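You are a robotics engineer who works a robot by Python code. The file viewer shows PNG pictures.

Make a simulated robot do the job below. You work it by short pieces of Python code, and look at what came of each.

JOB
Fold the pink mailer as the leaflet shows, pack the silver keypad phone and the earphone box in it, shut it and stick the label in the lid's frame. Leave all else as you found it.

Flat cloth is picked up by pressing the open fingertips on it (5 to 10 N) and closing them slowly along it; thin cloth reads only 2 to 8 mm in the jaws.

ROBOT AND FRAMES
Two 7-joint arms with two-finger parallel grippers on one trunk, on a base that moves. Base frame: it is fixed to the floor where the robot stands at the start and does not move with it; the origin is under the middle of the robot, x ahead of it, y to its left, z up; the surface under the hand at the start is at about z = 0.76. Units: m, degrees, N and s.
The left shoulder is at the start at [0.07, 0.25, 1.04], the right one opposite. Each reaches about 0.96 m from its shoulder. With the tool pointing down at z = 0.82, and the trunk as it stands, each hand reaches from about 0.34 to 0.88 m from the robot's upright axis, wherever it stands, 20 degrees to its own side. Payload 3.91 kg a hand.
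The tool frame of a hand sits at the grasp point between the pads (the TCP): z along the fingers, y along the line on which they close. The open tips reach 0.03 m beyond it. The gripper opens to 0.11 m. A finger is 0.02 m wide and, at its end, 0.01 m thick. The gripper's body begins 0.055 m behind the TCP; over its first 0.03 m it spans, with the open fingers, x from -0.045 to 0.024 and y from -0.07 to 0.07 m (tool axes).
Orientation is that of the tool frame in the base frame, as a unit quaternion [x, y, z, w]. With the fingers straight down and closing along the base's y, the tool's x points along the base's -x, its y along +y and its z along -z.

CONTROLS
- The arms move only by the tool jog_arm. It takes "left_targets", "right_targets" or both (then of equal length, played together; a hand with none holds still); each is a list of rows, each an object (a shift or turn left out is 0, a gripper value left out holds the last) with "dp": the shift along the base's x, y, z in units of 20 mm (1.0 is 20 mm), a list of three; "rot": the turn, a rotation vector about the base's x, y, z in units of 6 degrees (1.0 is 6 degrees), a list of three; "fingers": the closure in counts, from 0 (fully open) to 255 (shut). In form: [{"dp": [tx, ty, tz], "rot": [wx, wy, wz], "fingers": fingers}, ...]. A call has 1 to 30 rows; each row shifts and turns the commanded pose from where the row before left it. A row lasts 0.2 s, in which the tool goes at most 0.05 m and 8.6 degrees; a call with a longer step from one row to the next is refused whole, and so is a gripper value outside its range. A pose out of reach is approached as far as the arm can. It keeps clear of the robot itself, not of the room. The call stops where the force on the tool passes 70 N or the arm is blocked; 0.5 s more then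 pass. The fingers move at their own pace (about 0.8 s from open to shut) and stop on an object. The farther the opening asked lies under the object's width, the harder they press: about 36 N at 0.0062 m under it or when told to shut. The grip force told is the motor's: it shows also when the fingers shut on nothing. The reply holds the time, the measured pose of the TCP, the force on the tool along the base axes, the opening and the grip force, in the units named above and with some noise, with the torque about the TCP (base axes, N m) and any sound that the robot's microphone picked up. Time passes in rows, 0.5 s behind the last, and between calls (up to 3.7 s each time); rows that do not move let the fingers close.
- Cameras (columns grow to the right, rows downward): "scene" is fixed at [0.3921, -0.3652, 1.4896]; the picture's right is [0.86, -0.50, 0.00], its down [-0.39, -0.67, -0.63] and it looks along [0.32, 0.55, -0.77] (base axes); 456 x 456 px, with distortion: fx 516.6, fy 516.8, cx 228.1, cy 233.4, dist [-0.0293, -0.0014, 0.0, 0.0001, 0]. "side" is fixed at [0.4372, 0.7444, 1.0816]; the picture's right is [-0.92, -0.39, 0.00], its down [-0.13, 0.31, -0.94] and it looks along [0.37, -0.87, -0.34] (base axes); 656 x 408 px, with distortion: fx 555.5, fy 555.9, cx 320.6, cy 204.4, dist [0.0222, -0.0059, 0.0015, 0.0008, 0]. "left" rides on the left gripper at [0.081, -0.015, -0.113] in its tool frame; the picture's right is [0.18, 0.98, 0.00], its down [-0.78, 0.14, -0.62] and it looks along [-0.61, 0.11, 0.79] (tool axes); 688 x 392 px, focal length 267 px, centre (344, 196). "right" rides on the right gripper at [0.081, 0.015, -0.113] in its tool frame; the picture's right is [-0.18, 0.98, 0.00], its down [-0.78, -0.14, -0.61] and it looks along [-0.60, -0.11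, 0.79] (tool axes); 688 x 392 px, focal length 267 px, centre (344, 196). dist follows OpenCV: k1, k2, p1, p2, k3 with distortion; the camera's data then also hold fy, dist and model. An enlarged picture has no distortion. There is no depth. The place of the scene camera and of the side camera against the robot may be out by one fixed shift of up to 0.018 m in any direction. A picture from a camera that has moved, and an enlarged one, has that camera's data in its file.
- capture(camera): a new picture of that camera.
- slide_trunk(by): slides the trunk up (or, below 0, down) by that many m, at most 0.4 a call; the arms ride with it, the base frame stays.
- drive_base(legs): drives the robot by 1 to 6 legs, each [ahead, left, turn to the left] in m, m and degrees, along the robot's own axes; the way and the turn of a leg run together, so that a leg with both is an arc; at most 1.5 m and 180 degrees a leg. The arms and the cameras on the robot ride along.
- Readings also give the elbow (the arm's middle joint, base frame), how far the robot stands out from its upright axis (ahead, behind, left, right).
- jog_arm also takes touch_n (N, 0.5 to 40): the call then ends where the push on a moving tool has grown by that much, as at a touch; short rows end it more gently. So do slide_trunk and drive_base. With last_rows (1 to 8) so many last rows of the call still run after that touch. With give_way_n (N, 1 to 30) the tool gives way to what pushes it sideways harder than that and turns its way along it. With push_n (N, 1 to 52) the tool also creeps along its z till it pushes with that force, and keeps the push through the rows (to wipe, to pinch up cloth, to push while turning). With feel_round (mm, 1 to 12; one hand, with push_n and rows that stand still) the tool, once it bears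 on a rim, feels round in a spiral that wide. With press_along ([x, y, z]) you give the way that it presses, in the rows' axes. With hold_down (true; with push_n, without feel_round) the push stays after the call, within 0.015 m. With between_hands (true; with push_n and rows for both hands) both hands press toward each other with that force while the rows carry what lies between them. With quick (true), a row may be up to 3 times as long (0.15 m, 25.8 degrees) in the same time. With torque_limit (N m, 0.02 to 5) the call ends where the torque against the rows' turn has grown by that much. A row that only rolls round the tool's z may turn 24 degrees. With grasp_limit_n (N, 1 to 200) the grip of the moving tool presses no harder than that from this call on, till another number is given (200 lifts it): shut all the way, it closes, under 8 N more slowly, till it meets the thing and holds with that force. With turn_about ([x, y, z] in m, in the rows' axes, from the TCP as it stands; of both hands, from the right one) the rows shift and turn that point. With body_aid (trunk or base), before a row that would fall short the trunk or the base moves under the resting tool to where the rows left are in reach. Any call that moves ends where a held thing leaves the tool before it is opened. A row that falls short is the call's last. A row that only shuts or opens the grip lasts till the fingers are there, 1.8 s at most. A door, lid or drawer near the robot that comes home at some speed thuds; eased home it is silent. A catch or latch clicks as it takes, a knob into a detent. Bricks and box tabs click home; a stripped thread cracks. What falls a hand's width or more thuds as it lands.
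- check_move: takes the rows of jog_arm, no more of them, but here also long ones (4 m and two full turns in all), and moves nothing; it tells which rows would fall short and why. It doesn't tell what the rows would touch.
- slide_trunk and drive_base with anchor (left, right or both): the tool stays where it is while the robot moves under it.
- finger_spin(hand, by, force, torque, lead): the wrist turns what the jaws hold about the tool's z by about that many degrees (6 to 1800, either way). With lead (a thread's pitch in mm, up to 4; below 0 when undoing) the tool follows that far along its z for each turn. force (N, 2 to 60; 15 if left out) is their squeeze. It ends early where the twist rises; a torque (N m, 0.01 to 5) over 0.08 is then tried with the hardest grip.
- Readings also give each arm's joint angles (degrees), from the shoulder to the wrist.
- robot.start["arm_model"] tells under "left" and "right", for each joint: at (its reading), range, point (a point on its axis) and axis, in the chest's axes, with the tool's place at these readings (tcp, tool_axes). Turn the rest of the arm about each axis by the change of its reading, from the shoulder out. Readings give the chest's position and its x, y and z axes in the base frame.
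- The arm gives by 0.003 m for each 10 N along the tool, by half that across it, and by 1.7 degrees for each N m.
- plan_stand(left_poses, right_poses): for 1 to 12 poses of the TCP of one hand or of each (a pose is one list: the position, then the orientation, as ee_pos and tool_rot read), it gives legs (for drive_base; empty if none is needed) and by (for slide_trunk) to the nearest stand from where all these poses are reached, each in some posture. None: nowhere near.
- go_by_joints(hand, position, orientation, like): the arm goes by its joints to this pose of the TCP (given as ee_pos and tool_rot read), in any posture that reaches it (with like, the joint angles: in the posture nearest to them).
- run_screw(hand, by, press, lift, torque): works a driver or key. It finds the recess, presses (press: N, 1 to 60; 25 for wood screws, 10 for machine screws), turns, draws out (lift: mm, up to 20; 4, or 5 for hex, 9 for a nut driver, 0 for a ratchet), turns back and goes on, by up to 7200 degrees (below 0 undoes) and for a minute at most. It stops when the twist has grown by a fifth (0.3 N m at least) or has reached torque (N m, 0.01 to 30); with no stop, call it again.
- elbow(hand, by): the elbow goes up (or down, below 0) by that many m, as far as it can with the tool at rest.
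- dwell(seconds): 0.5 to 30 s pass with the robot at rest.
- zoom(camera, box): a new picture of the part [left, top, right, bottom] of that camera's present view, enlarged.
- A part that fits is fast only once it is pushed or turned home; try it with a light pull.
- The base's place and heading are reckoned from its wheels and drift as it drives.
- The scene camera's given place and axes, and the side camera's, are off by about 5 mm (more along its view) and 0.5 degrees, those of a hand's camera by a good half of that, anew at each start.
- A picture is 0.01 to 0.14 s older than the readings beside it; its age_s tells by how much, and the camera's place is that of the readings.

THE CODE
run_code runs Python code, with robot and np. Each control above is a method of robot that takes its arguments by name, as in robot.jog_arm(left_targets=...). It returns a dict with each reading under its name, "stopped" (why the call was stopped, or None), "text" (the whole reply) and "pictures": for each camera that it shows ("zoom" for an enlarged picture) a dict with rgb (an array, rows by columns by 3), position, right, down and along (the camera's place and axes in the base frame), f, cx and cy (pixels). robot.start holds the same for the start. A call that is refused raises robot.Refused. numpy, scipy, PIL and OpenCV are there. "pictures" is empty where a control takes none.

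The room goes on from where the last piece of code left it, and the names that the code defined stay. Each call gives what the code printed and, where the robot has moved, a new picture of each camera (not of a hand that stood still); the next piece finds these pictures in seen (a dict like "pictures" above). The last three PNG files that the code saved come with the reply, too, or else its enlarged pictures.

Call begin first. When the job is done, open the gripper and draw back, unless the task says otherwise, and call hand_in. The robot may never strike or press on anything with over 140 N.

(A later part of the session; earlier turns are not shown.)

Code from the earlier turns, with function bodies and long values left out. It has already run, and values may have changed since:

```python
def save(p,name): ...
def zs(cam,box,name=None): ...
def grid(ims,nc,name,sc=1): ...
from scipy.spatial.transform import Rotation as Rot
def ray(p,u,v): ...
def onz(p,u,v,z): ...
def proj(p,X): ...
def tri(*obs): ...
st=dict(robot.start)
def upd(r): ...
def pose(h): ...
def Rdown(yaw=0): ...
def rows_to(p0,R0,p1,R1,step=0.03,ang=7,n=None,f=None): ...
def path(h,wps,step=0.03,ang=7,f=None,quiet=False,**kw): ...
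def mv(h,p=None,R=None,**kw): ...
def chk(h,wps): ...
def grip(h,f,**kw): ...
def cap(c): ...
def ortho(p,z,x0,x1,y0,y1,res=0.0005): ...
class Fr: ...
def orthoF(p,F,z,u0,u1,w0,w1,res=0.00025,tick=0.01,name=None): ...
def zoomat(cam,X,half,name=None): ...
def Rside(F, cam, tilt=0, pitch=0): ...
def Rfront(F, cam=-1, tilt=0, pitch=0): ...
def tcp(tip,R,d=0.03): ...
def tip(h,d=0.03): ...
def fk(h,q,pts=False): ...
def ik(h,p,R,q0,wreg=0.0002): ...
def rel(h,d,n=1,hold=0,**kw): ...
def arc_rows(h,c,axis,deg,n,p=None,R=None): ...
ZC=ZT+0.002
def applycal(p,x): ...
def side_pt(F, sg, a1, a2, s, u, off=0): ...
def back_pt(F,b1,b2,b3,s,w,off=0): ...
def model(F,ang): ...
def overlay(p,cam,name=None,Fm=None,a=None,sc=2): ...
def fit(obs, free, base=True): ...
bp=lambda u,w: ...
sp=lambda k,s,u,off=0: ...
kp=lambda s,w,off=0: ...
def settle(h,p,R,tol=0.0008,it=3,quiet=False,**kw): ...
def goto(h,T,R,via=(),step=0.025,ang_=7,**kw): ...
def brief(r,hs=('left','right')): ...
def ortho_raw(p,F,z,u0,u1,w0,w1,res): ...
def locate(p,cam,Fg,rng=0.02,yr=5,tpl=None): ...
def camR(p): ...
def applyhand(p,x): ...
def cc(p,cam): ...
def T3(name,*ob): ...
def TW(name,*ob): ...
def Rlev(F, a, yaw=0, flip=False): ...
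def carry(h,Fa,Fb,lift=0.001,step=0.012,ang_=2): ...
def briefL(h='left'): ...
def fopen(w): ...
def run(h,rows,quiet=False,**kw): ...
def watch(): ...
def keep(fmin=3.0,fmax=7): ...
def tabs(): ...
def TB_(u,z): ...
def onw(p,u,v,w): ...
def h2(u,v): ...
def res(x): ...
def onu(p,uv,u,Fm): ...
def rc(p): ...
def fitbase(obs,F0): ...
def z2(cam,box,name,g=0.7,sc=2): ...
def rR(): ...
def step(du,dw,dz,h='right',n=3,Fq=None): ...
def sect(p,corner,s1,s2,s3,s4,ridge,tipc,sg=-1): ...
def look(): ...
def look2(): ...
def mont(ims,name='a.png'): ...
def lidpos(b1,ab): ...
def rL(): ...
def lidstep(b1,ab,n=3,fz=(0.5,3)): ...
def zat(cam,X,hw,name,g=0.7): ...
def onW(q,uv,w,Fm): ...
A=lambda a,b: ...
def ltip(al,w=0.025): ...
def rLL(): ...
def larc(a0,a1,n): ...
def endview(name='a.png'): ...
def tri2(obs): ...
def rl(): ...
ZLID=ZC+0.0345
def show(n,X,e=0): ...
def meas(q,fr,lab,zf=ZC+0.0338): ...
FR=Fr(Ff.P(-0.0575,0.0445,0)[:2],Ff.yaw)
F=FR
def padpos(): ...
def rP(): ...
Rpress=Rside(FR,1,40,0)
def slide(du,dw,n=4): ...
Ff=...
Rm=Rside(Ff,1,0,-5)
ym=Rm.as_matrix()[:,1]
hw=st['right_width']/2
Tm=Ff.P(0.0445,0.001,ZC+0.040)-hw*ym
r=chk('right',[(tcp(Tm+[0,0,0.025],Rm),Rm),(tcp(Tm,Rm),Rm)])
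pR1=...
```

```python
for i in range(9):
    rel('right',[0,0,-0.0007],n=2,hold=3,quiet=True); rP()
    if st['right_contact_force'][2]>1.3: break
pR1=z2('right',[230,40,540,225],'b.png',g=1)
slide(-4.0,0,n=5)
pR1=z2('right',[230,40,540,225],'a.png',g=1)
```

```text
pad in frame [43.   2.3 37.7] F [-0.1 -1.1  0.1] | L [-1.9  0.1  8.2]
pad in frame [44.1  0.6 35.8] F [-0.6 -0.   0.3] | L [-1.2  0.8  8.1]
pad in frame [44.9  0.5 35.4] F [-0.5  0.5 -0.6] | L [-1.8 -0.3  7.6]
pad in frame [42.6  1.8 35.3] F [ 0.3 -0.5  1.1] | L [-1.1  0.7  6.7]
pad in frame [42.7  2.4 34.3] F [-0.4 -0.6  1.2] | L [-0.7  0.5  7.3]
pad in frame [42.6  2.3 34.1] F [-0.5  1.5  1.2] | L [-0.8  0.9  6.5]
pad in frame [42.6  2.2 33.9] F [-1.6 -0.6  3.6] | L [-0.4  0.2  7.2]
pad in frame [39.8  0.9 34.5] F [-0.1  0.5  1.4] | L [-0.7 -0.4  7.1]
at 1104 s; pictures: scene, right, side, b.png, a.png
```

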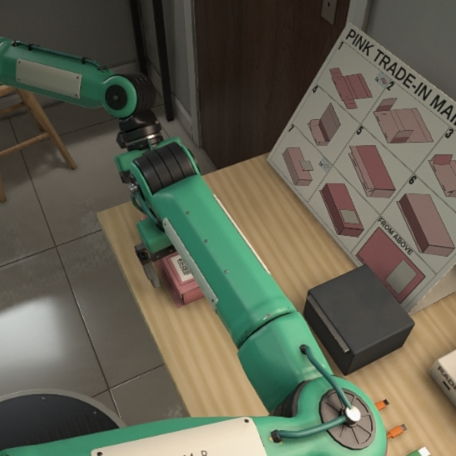

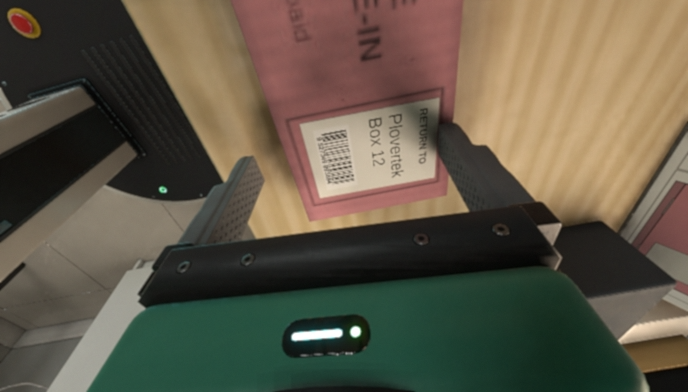

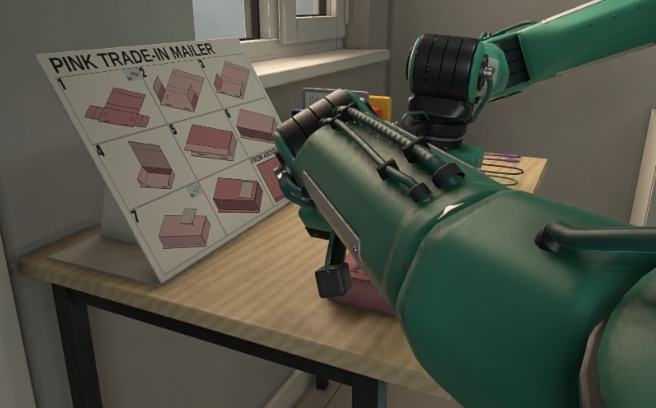

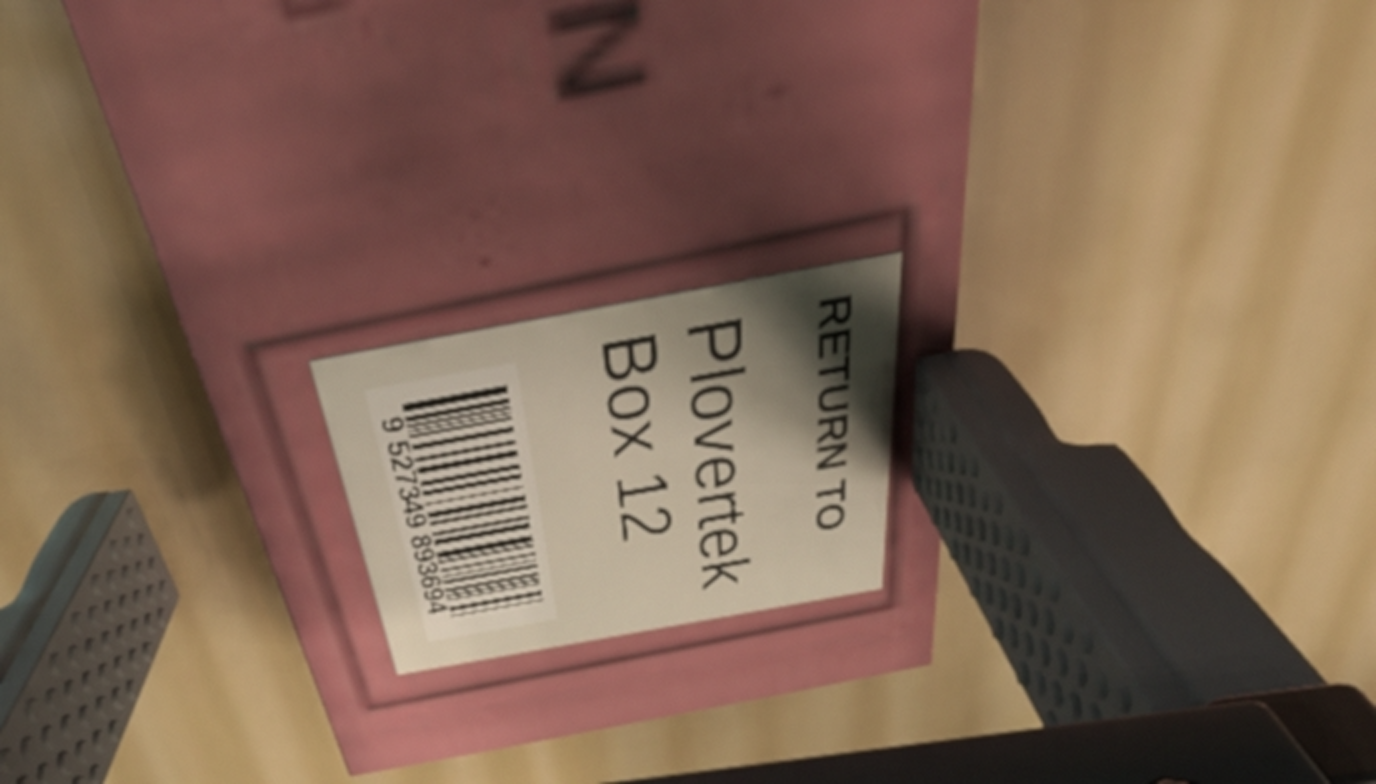

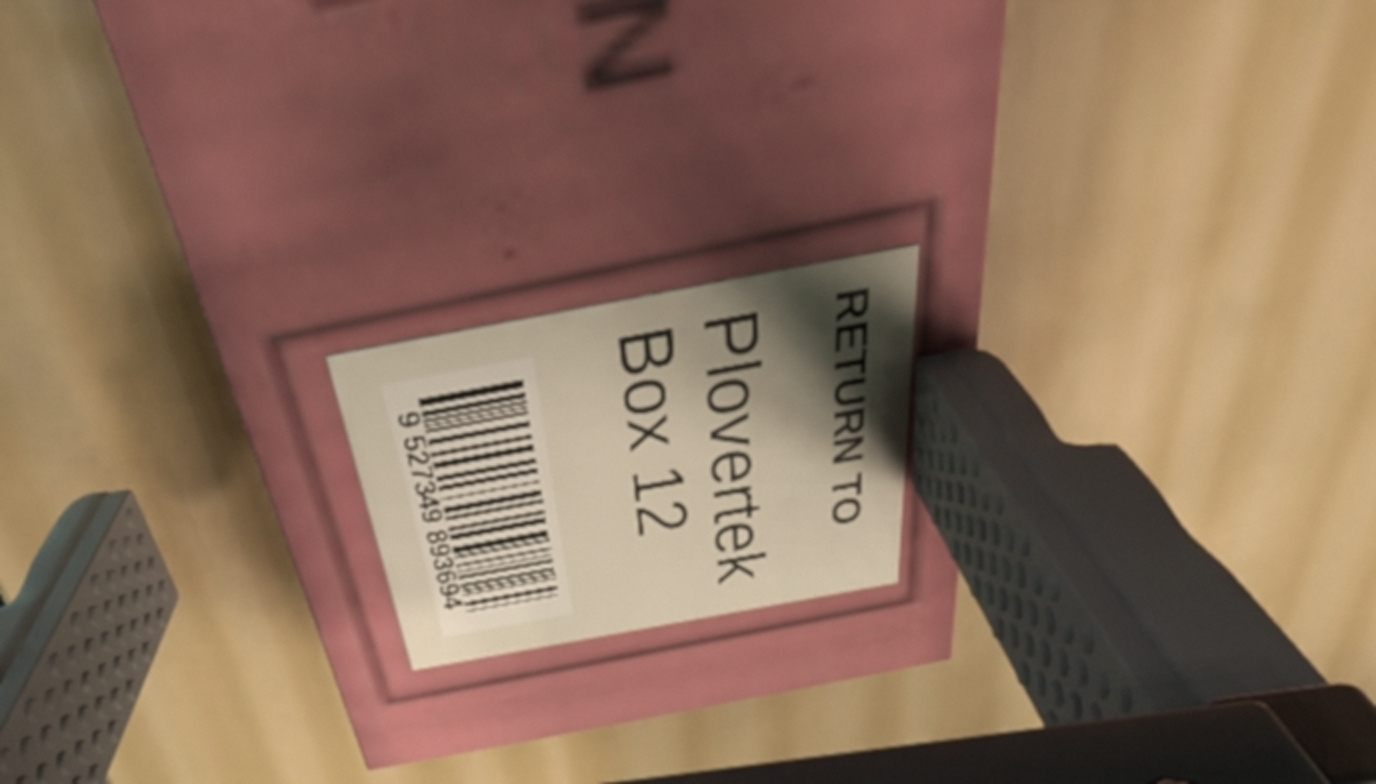

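```python
Ff,Fl=meas(rc(pR1),dict(nl=(271,339),nr=(390,701),fr=(912,598),fl=(933,203)),dict(nl=(326,356),nr=(414,670),fr=(897,582),fl=(919,244)))
slide(-1.9,0,n=4)
pR1=z2('right',[230,40,540,225],'a.png',g=1)
```

```text
frame centre [ 56.9 -43.8] yaw 0.07 res 0.5 | label in frame [1.7 0.4] yaw -1.02 res 0.3
{'nl': [-35.7, 26.8], 'nr': [-36.3, -24.7], 'fr': [38.9, -26.0], 'fl': [40.1, 25.4]} {'nl': [-41.9, 30.2], 'nr': [-41.5, -30.2], 'fr': [41.6, -30.0], 'fl': [41.8, 30.0]}
pad in frame [38.2  0.8 35.3] F [ 0.3 -1.1  1.6] | L [-1.5 -0.3  7.7]
at 1106 s; pictures: scene, side, a.png
```

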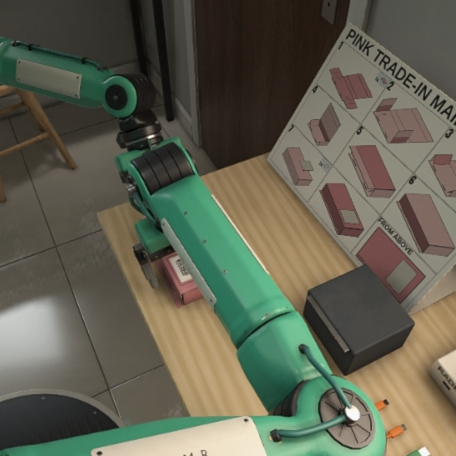

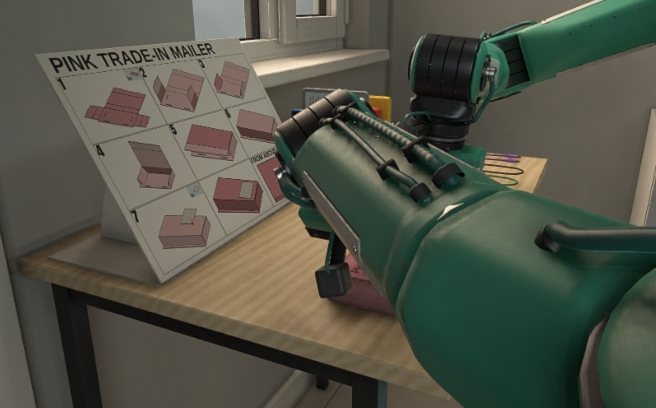

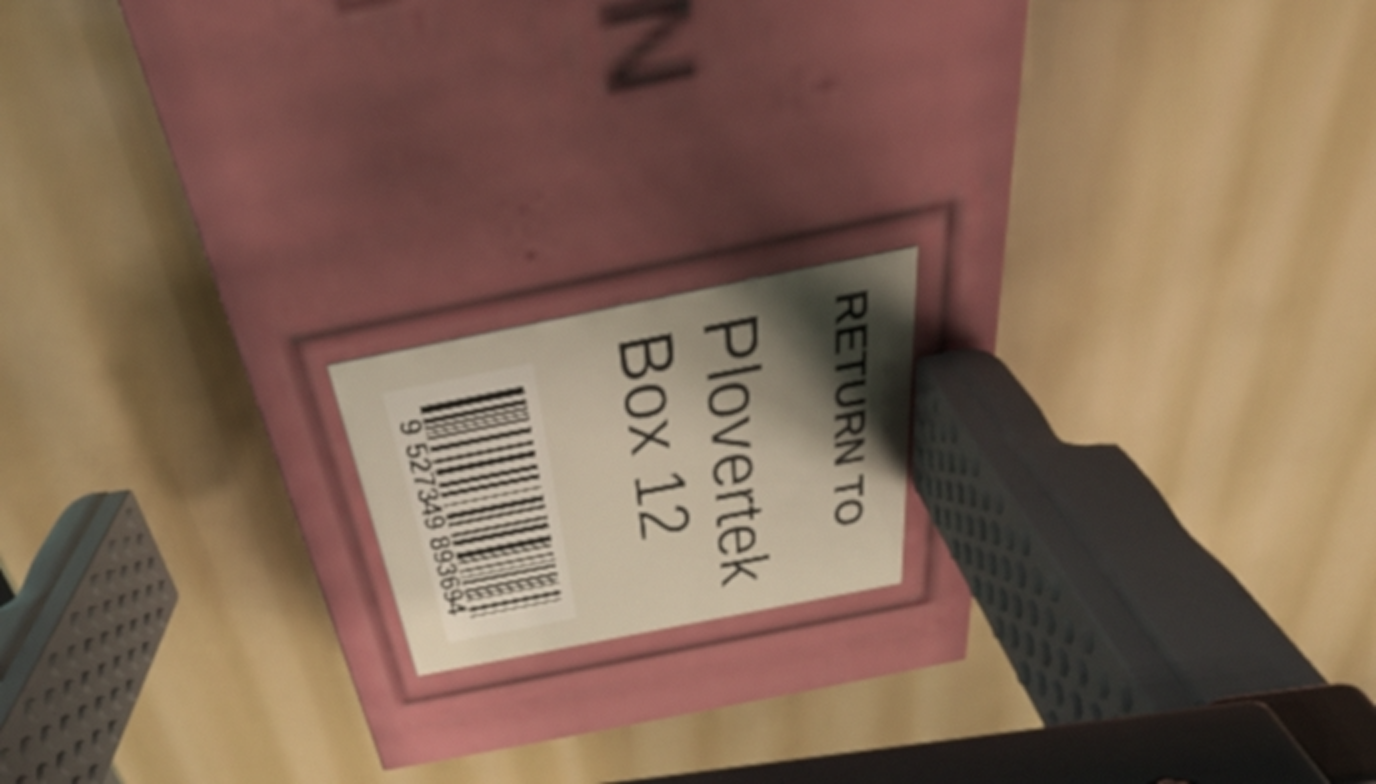

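```python
Ff,Fl=meas(rc(pR1),dict(nl=(292,340),nr=(407,702),fr=(926,599),fl=(952,205)),dict(nl=(327,366),nr=(418,676),fr=(901,583),fl=(918,246)))
rel('right',0.002*FR.U+[0,0,0.003],n=4,quiet=True)
rel('right',[0,0,0.025],n=4,quiet=True)
rel('left',[0,0,0.006],n=6,quiet=True)
goto('left',np.array([0.48,0.46,1.06]),Rside(F,1,10,0),via=[(FR.P(0.055,0.07,ZC+0.07),Rpress),(FR.P(0.04,0.16,ZC+0.15),Rpress)],quiet=True)
Rf=Rfront(Ff,-1,0,0)
goto('right',Ff.P(0,0,ZC+0.062),Rf,quiet=True)
grip('right',255,grasp_limit_n=10,quiet=True)
def presslabel(u,w,N=10,t=1.5):
    goto('right',Ff.P(u,w,ZC+0.040),Rf,step=0.01,quiet=True)
    rel('right',[0,0,-0.003],n=3,hold=1,quiet=True)
    for i in range(14):
        f=st['right_contact_force'][2]
        if f>N: break
        rel('right',[0,0,-0.0007 if f<2 else -0.001],n=2,hold=3,quiet=True)
    upd(robot.dwell(seconds=t)); print('pressed at',((Ff.inv(tip('right'))-[0,0,ZC])*1e3).round(1),st['right_contact_force'])
    rel('right',[0,0,0.006],n=6,quiet=True); rel('right',[0,0,0.006],n=2,hold=1,quiet=True)
presslabel(0,0,11,2)
pR1=z2('right',[230,60,470,230],'a.png',g=1)
pS=zat('side',Ff.P(0,0,ZLID+0.005),60,'b.png',g=0.9)
```

```text
frame centre [ 56.7 -44.4] yaw 0.14 res 0.3 | label in frame [-0.5  0.3] yaw -0.25 res 0.7
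{'nl': [-38.7, 26.6], 'nr': [-38.8, -25.5], 'fr': [37.5, -25.9], 'fl': [37.9, 26.3]} {'nl': [-42.1, 30.6], 'nr': [-41.8, -30.6], 'fr': [41.8, -30.3], 'fl': [42.1, 30.3]}
pressed at [-0.2  1.  35.7] [1.0, -3.4, 10.5]
at 1143 s; pictures: scene, right, left, side, a.png, b.png
```

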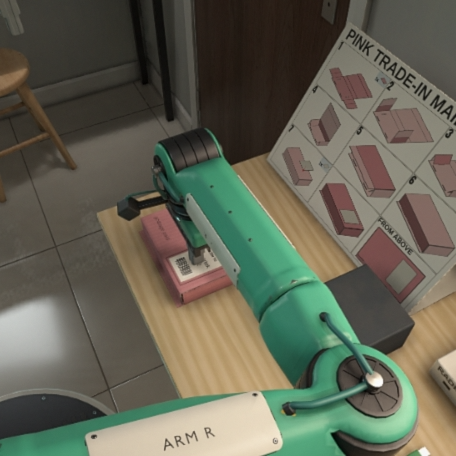

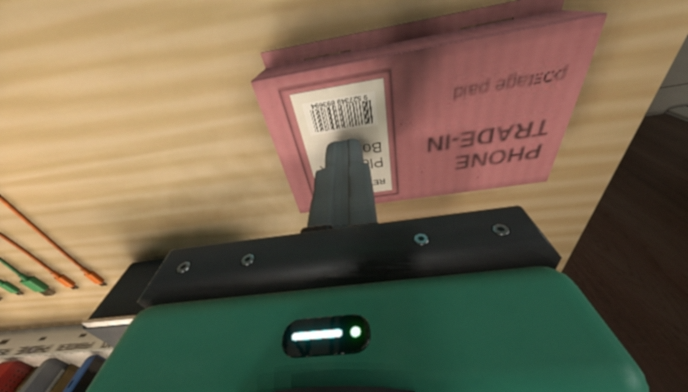

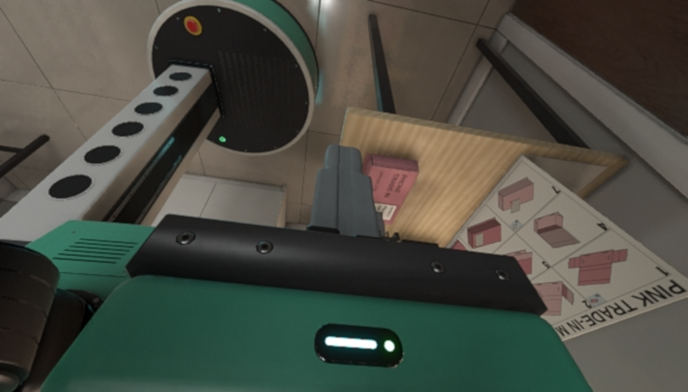

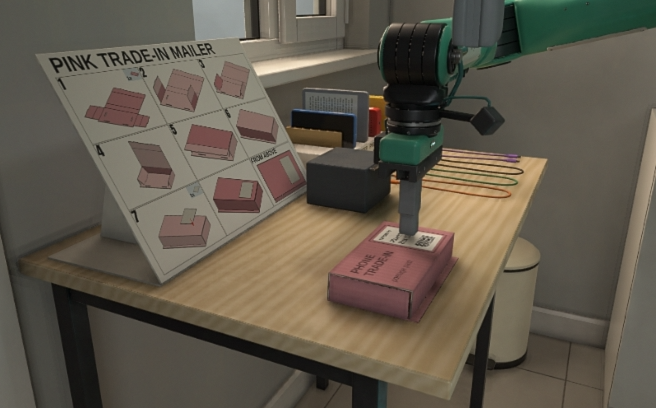

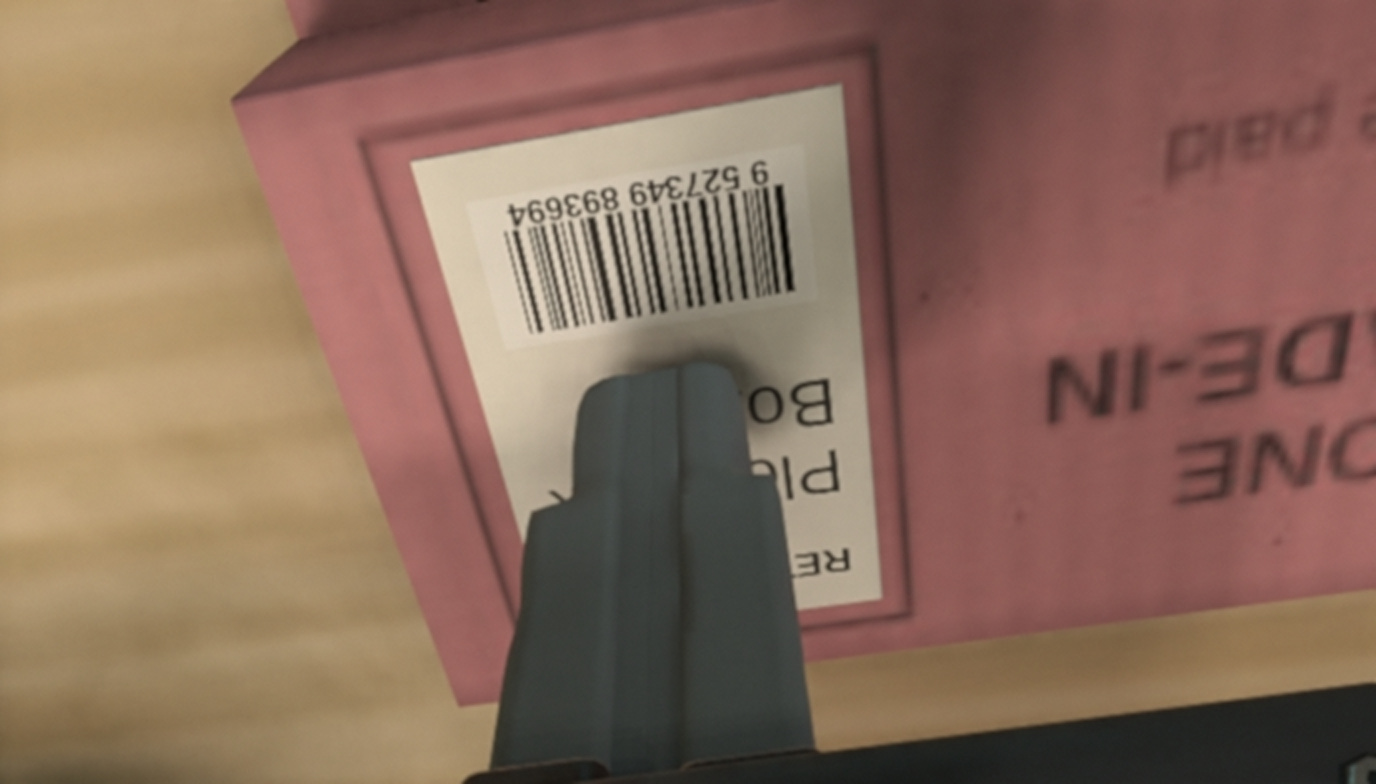

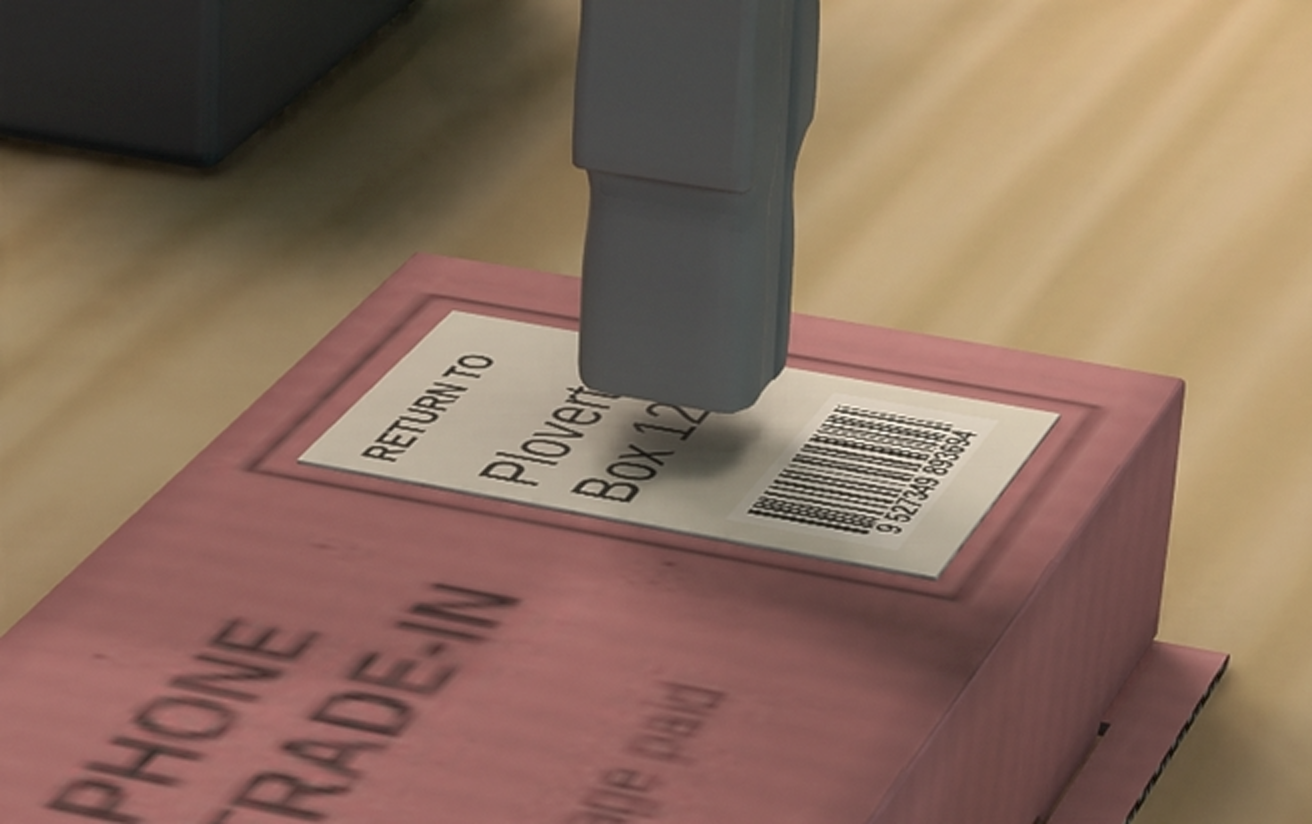

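```python
for u,w in((-0.025,0.014),(-0.025,-0.014),(0.025,-0.014),(0.025,0.014)):
    presslabel(u,w,7.5,1)
rel('right',[0,0,0.012],n=2,quiet=True)
grip('right',0,quiet=True)
Rn=Rfront(Ff,-1,-5,0); yv=Rn.as_matrix()[:,1]
goto('right',Ff.P(0.0,0.031,ZC+0.040)-st['right_width']/2*yv,Rn,via=[(Ff.P(0.0,0.031,ZC+0.06)-st['right_width']/2*yv,Rn)],step=0.012,quiet=True); rP()
pR1=z2('right',[255,35,560,220],'a.png',g=1)
```

```text
pressed at [-24.9  12.8  34.3] [0.3, -0.8, 9.4]
pressed at [-24.3 -13.1  35.6] [-0.7, -1.3, 9.3]
pressed at [ 24.3 -14.5  34.6] [-1.1, -0.9, 9.1]
pressed at [25.6 13.5 35.5] [-2.8, 0.0, 9.5]
pad in frame [ 0.7 30.6 41.4] F [-0.6  0.5 -0.2] | L [ 0.2  0.7 -1. ]
at 1212 s; pictures: scene, right, side, a.png
```

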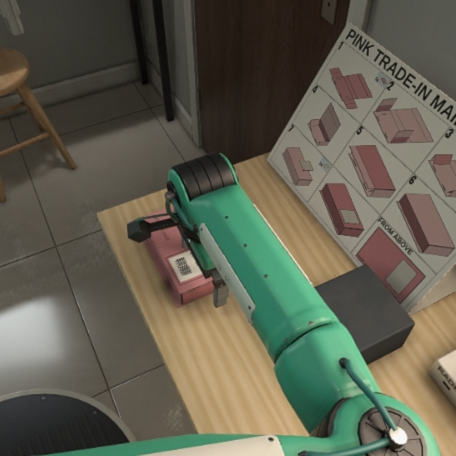

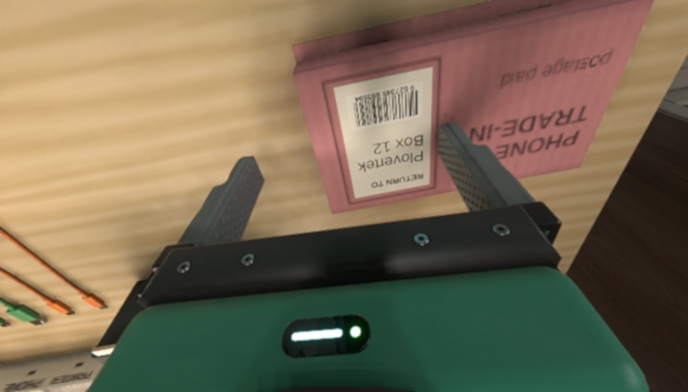

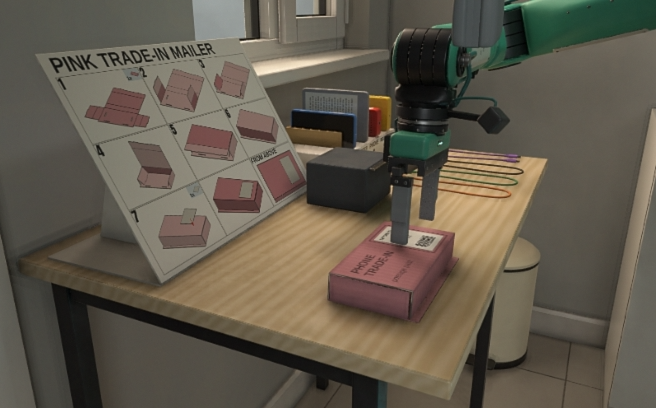

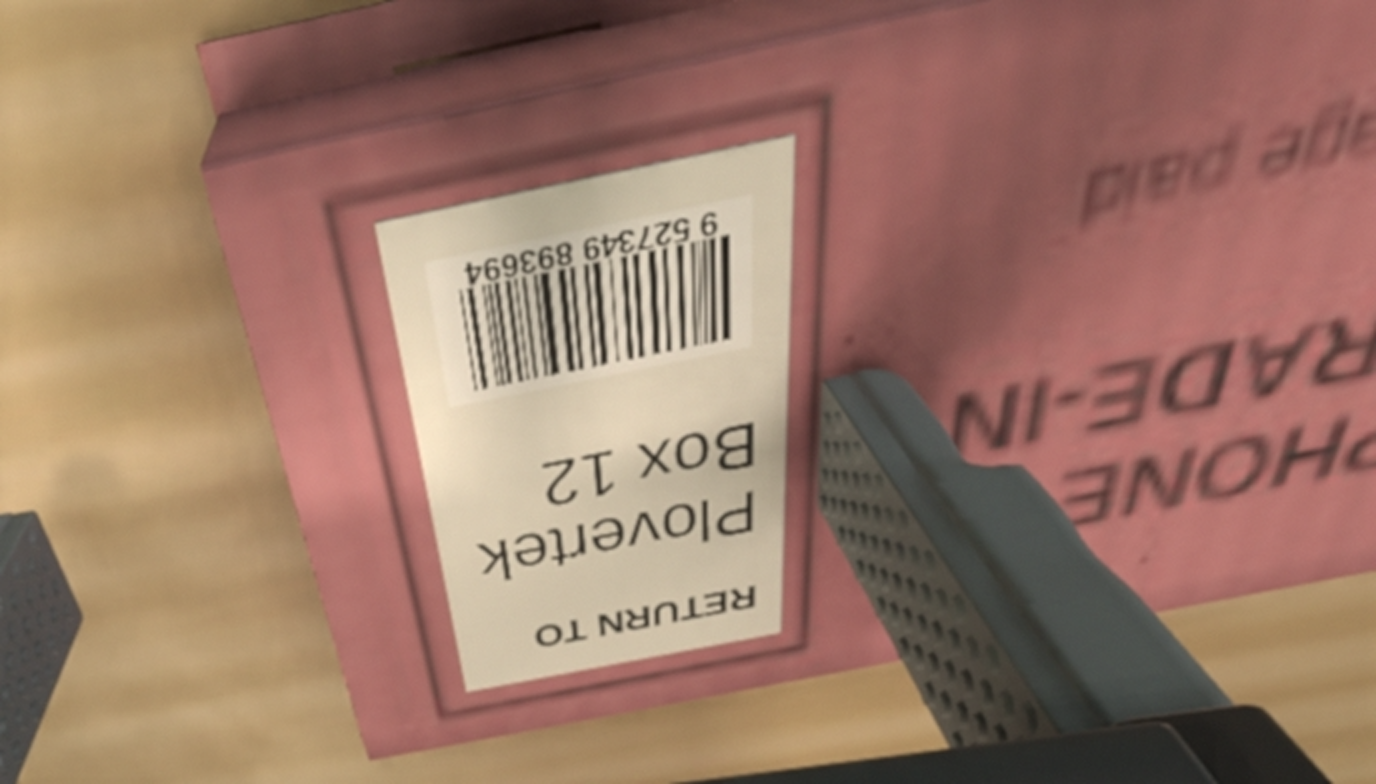

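```python
Ff,Fl=meas(rc(pR1),dict(nl=(828,98),nr=(328,206),fr=(444,715),fl=(803,646)),dict(nl=(795,134),nr=(374,223),fr=(467,692),fl=(780,633)))
rel('right',-0.0015*FR.W+[0,0,-0.004],n=4,hold=3,quiet=True); rP()
for i in range(9):
    rel('right',[0,0,-0.0006],n=2,hold=3,quiet=True); rP()
    if st['right_contact_force'][2]>1.3: break
pR1=z2('right',[255,35,560,220],'a.png',g=1)
pS=zat('side',Ff.P(0,0,ZLID+0.005),60,'c.png',g=0.9)
slide(0,-2.0); slide(0,-2.0)
pR2=z2('right',[255,35,560,220],'b.png',g=1)
```

```text
frame centre [ 55.5 -44.1] yaw -0.29 res 0.6 | label in frame [-0.5  0.4] yaw -0.23 res 0.2
{'nl': [-38.2, 26.6], 'nr': [-38.3, -25.6], 'fr': [36.9, -25.5], 'fl': [37.3, 26.0]} {'nl': [-41.3, 30.7], 'nr': [-41.2, -30.7], 'fr': [41.2, -30.0], 'fl': [41.3, 30.0]}
pad in frame [ 2.2 27.9 36.1] F [-0.2  0.1 -0.3] | L [ 0.7  0.1 -0.4]
pad in frame [ 2.3 27.7 37.1] F [0.1 0.7 0.3] | L [0.1 0.3 0.3]
pad in frame [ 1.5 28.7 36.4] F [-0.   0.2 -0.6] | L [ 0.2 -0.2 -0.3]
pad in frame [ 3.  28.9 35. ] F [-1.  -0.1  0.9] | L [ 0.5 -0.7  0.3]
pad in frame [ 3.  28.9 35. ] F [ 1.3 -0.1  0.9] | L [-0.5 -0.8  0.4]
pad in frame [ 2.9 28.9 34.8] F [-0.5 -1.   3.7] | L [ 0.  -0.5 -0.1]
pad in frame [ 3.5 26.7 34.6] F [0.6 0.2 2.8] | L [ 0.3  0.6 -0.7]
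pad in frame [ 3.6 25.  35.3] F [0.2 2.2 2.8] | L [-0.4  1.2 -0.5]
at 1222 s; pictures: scene, right, side, a.png, c.png, b.png
```

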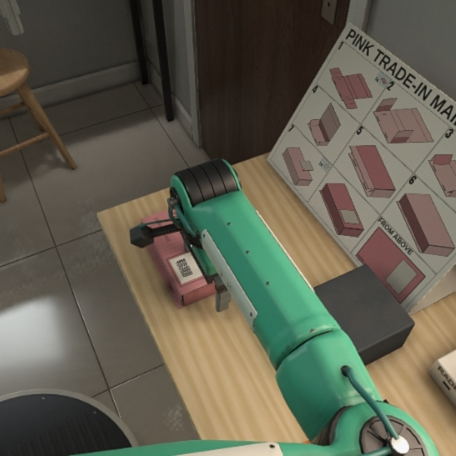

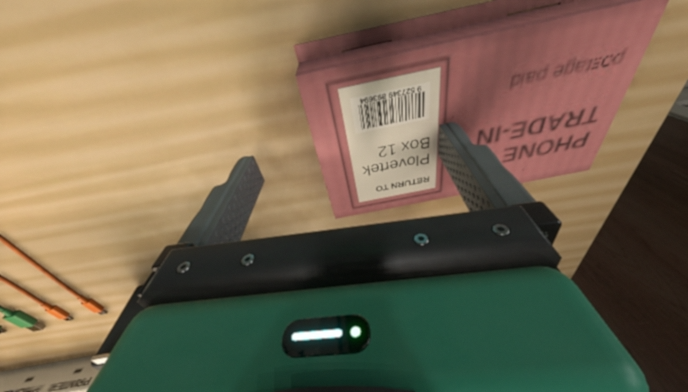

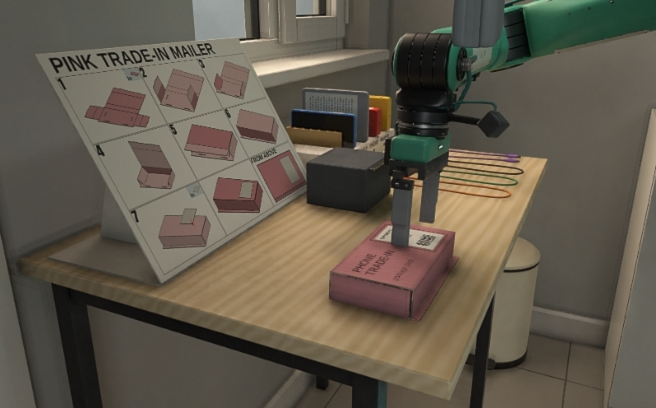

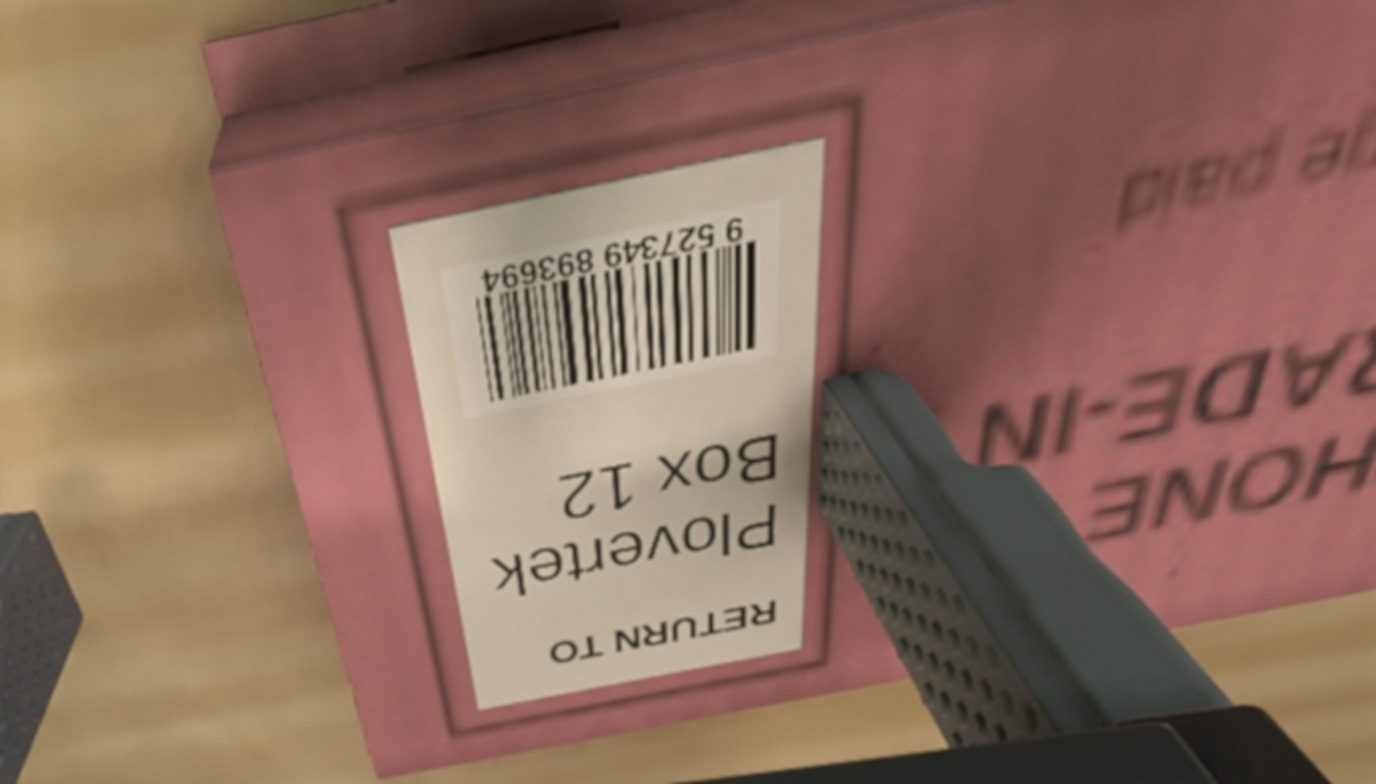

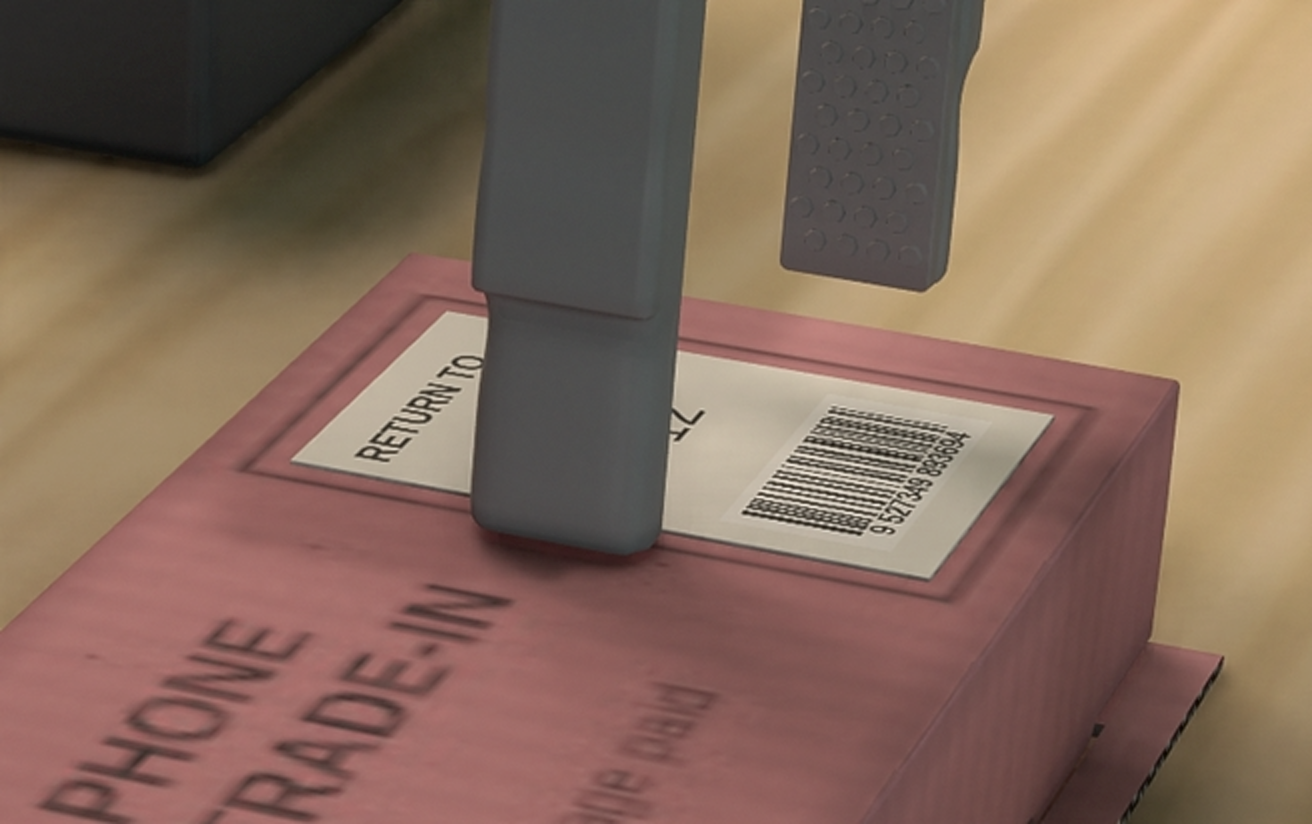

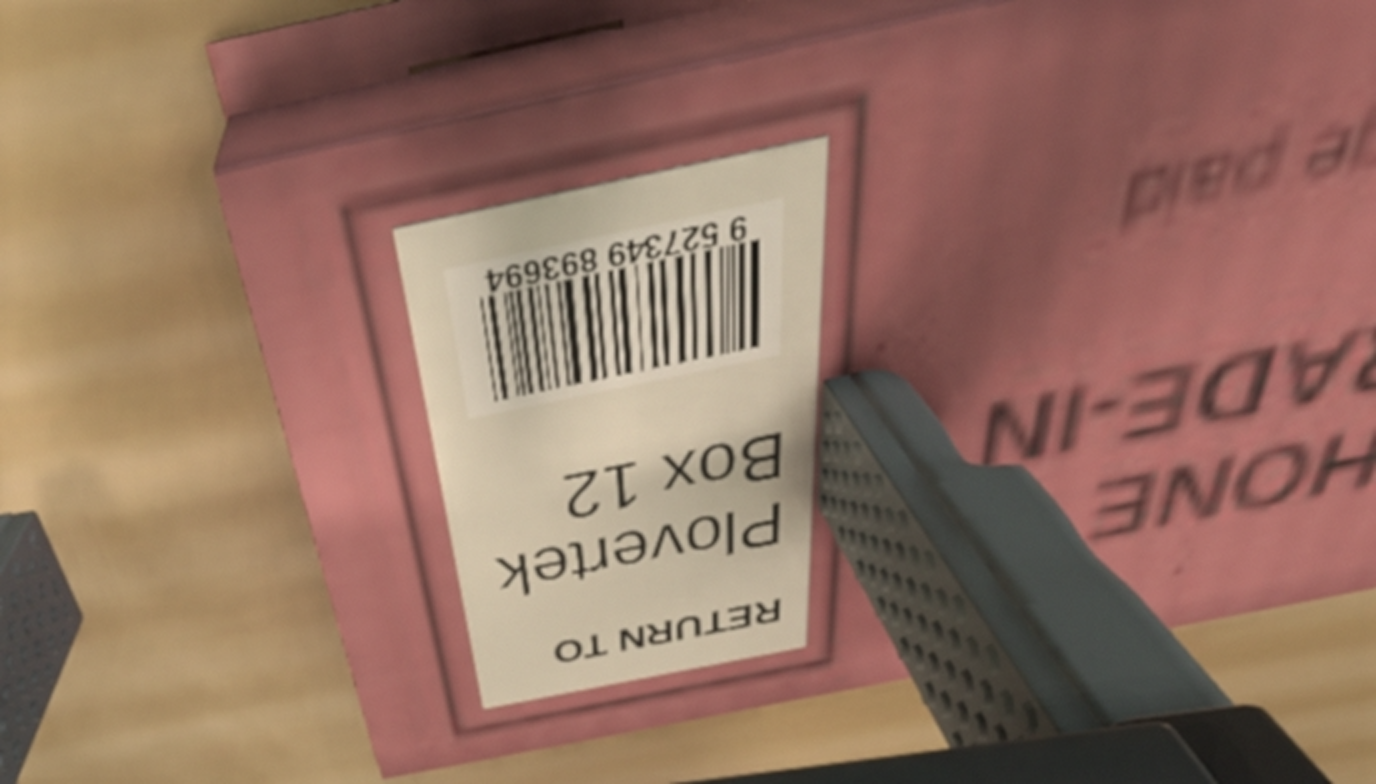

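```python
rel('right',-0.002*FR.W+[0,0,0.0005],n=4,hold=3,quiet=True); rP()
rel('right',-0.002*FR.W,n=4,hold=3,quiet=True); rP()
pR1=z2('right',[255,35,560,220],'a.png',g=1)
rel('right',0.002*FR.W+[0,0,0.003],n=4,quiet=True)
rel('right',[0,0,0.03],n=4,quiet=True)
```

```text
pad in frame [ 3.6 23.5 36. ] F [0.2 1.  2.2] | L [0.1 0.1 0.1]
pad in frame [ 3.  20.4 35.6] F [0.3 1.5 2.1] | L [-0.1  0.6  0.4]
at 1227 s; pictures: scene, right, side, a.png
```

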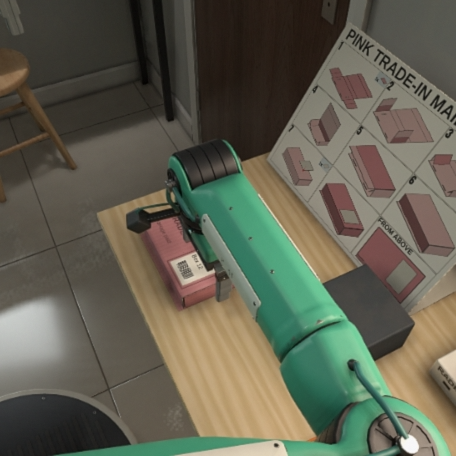

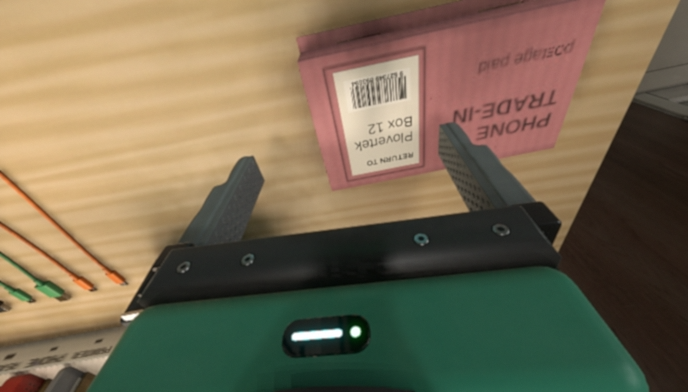

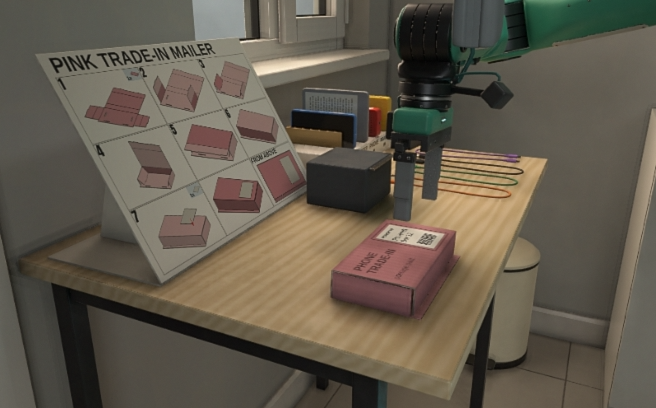

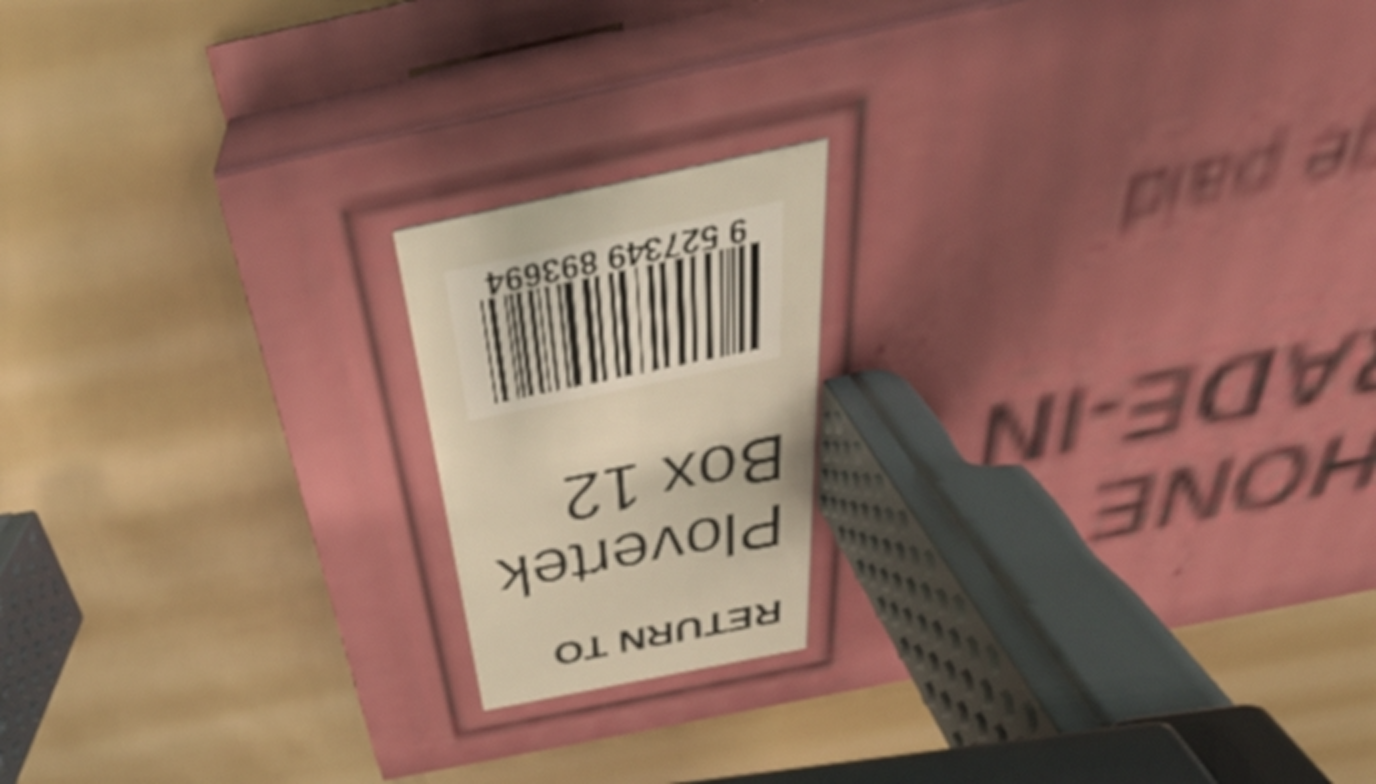

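```python
Ff,Fl=meas(rc(pR1),dict(nl=(864,100),nr=(343,213),fr=(459,734),fl=(830,662)),dict(nl=(829,138),nr=(393,232),fr=(483,711),fl=(806,648)))
FR=Fr(Ff.P(-0.0575,0.0445,0)[:2],Ff.yaw); F=FR
print(FR.o,FR.yaw)
best=None
for yaw in (70,60,50,40):
    Rk=Rot.from_rotvec(np.radians(yaw)*FR.Z)*Rfront(FR,-1,0,-15)
    M=Rk.as_matrix()
    camp=FR.P(-0.008,-0.215,ZC+0.125)
    tc=camp-M@np.array([0.081,0.015,-0.113])
    tp=tc+0.03*M[:,2]
    print(yaw,((FR.inv(tp)-[0,0,ZC])*1e3).round(0))
    r=chk('right',[(tc+[0,0,0.08],Rk),(tc,Rk)])
```

```text
frame centre [ 55.9 -51.4] yaw -0.2 res 0.7 | label in frame [-0.5  0.4] yaw -0.22 res 0.2
{'nl': [-38.0, 26.6], 'nr': [-38.0, -25.5], 'fr': [36.9, -25.6], 'fl': [37.1, 26.1]} {'nl': [-41.2, 30.7], 'nr': [-41.2, -30.8], 'fr': [41.1, -30.1], 'fl': [41.3, 30.2]}
[0.538  0.1369] -3.510035738699607
70 [  46. -112.    8.]
every row is in reach
60 [  63. -123.    8.]
every row is in reach
50 [  78. -136.    8.]
every row is in reach
40 [  90. -152.    8.]
every row is in reach
at 1227 s; pictures: scene, side
```

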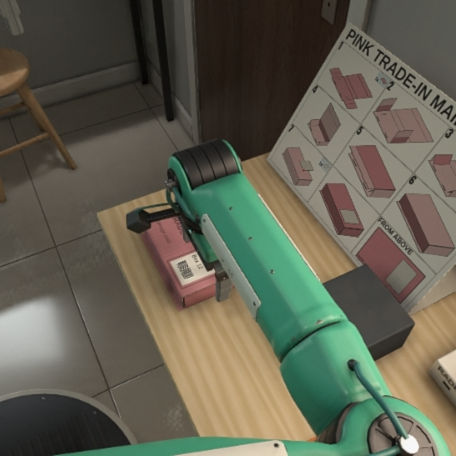

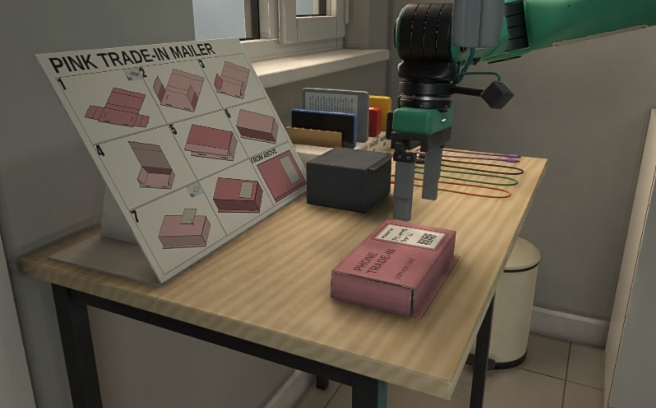

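```python
Rk=Rot.from_rotvec(np.radians(70)*FR.Z)*Rfront(FR,-1,0,-15); M=Rk.as_matrix()
tpk=FR.P(-0.012,-0.228,ZC+0.138)-M@np.array([0.081,0.015,-0.143])
print(((FR.inv(tpk)-[0,0,ZC])*1e3).round(0))
rel('right',[0,0,0.03],n=3,quiet=True)
grip('right',255,grasp_limit_n=10,quiet=True)
goto('right',tpk,Rk,via=[(tpk+[0,0,0.08],Rk)],quiet=True); rR()
pR1=zat('right',FR.P(0.015,-0.088,ZC+0.017),58,'a.png',g=0.5)
pR2=z2('right',[150,60,480,248],'b.png',g=0.7)
```

```text
[  42. -125.   21.]
R tip [  42.  -125.    21.3] F uwz [-0.6 -0.7 -0.1] open 0.0 g 7.0 | L F [-0.6  0.1 -0.5]
at 1239 s; pictures: scene, right, side, a.png, b.png
```

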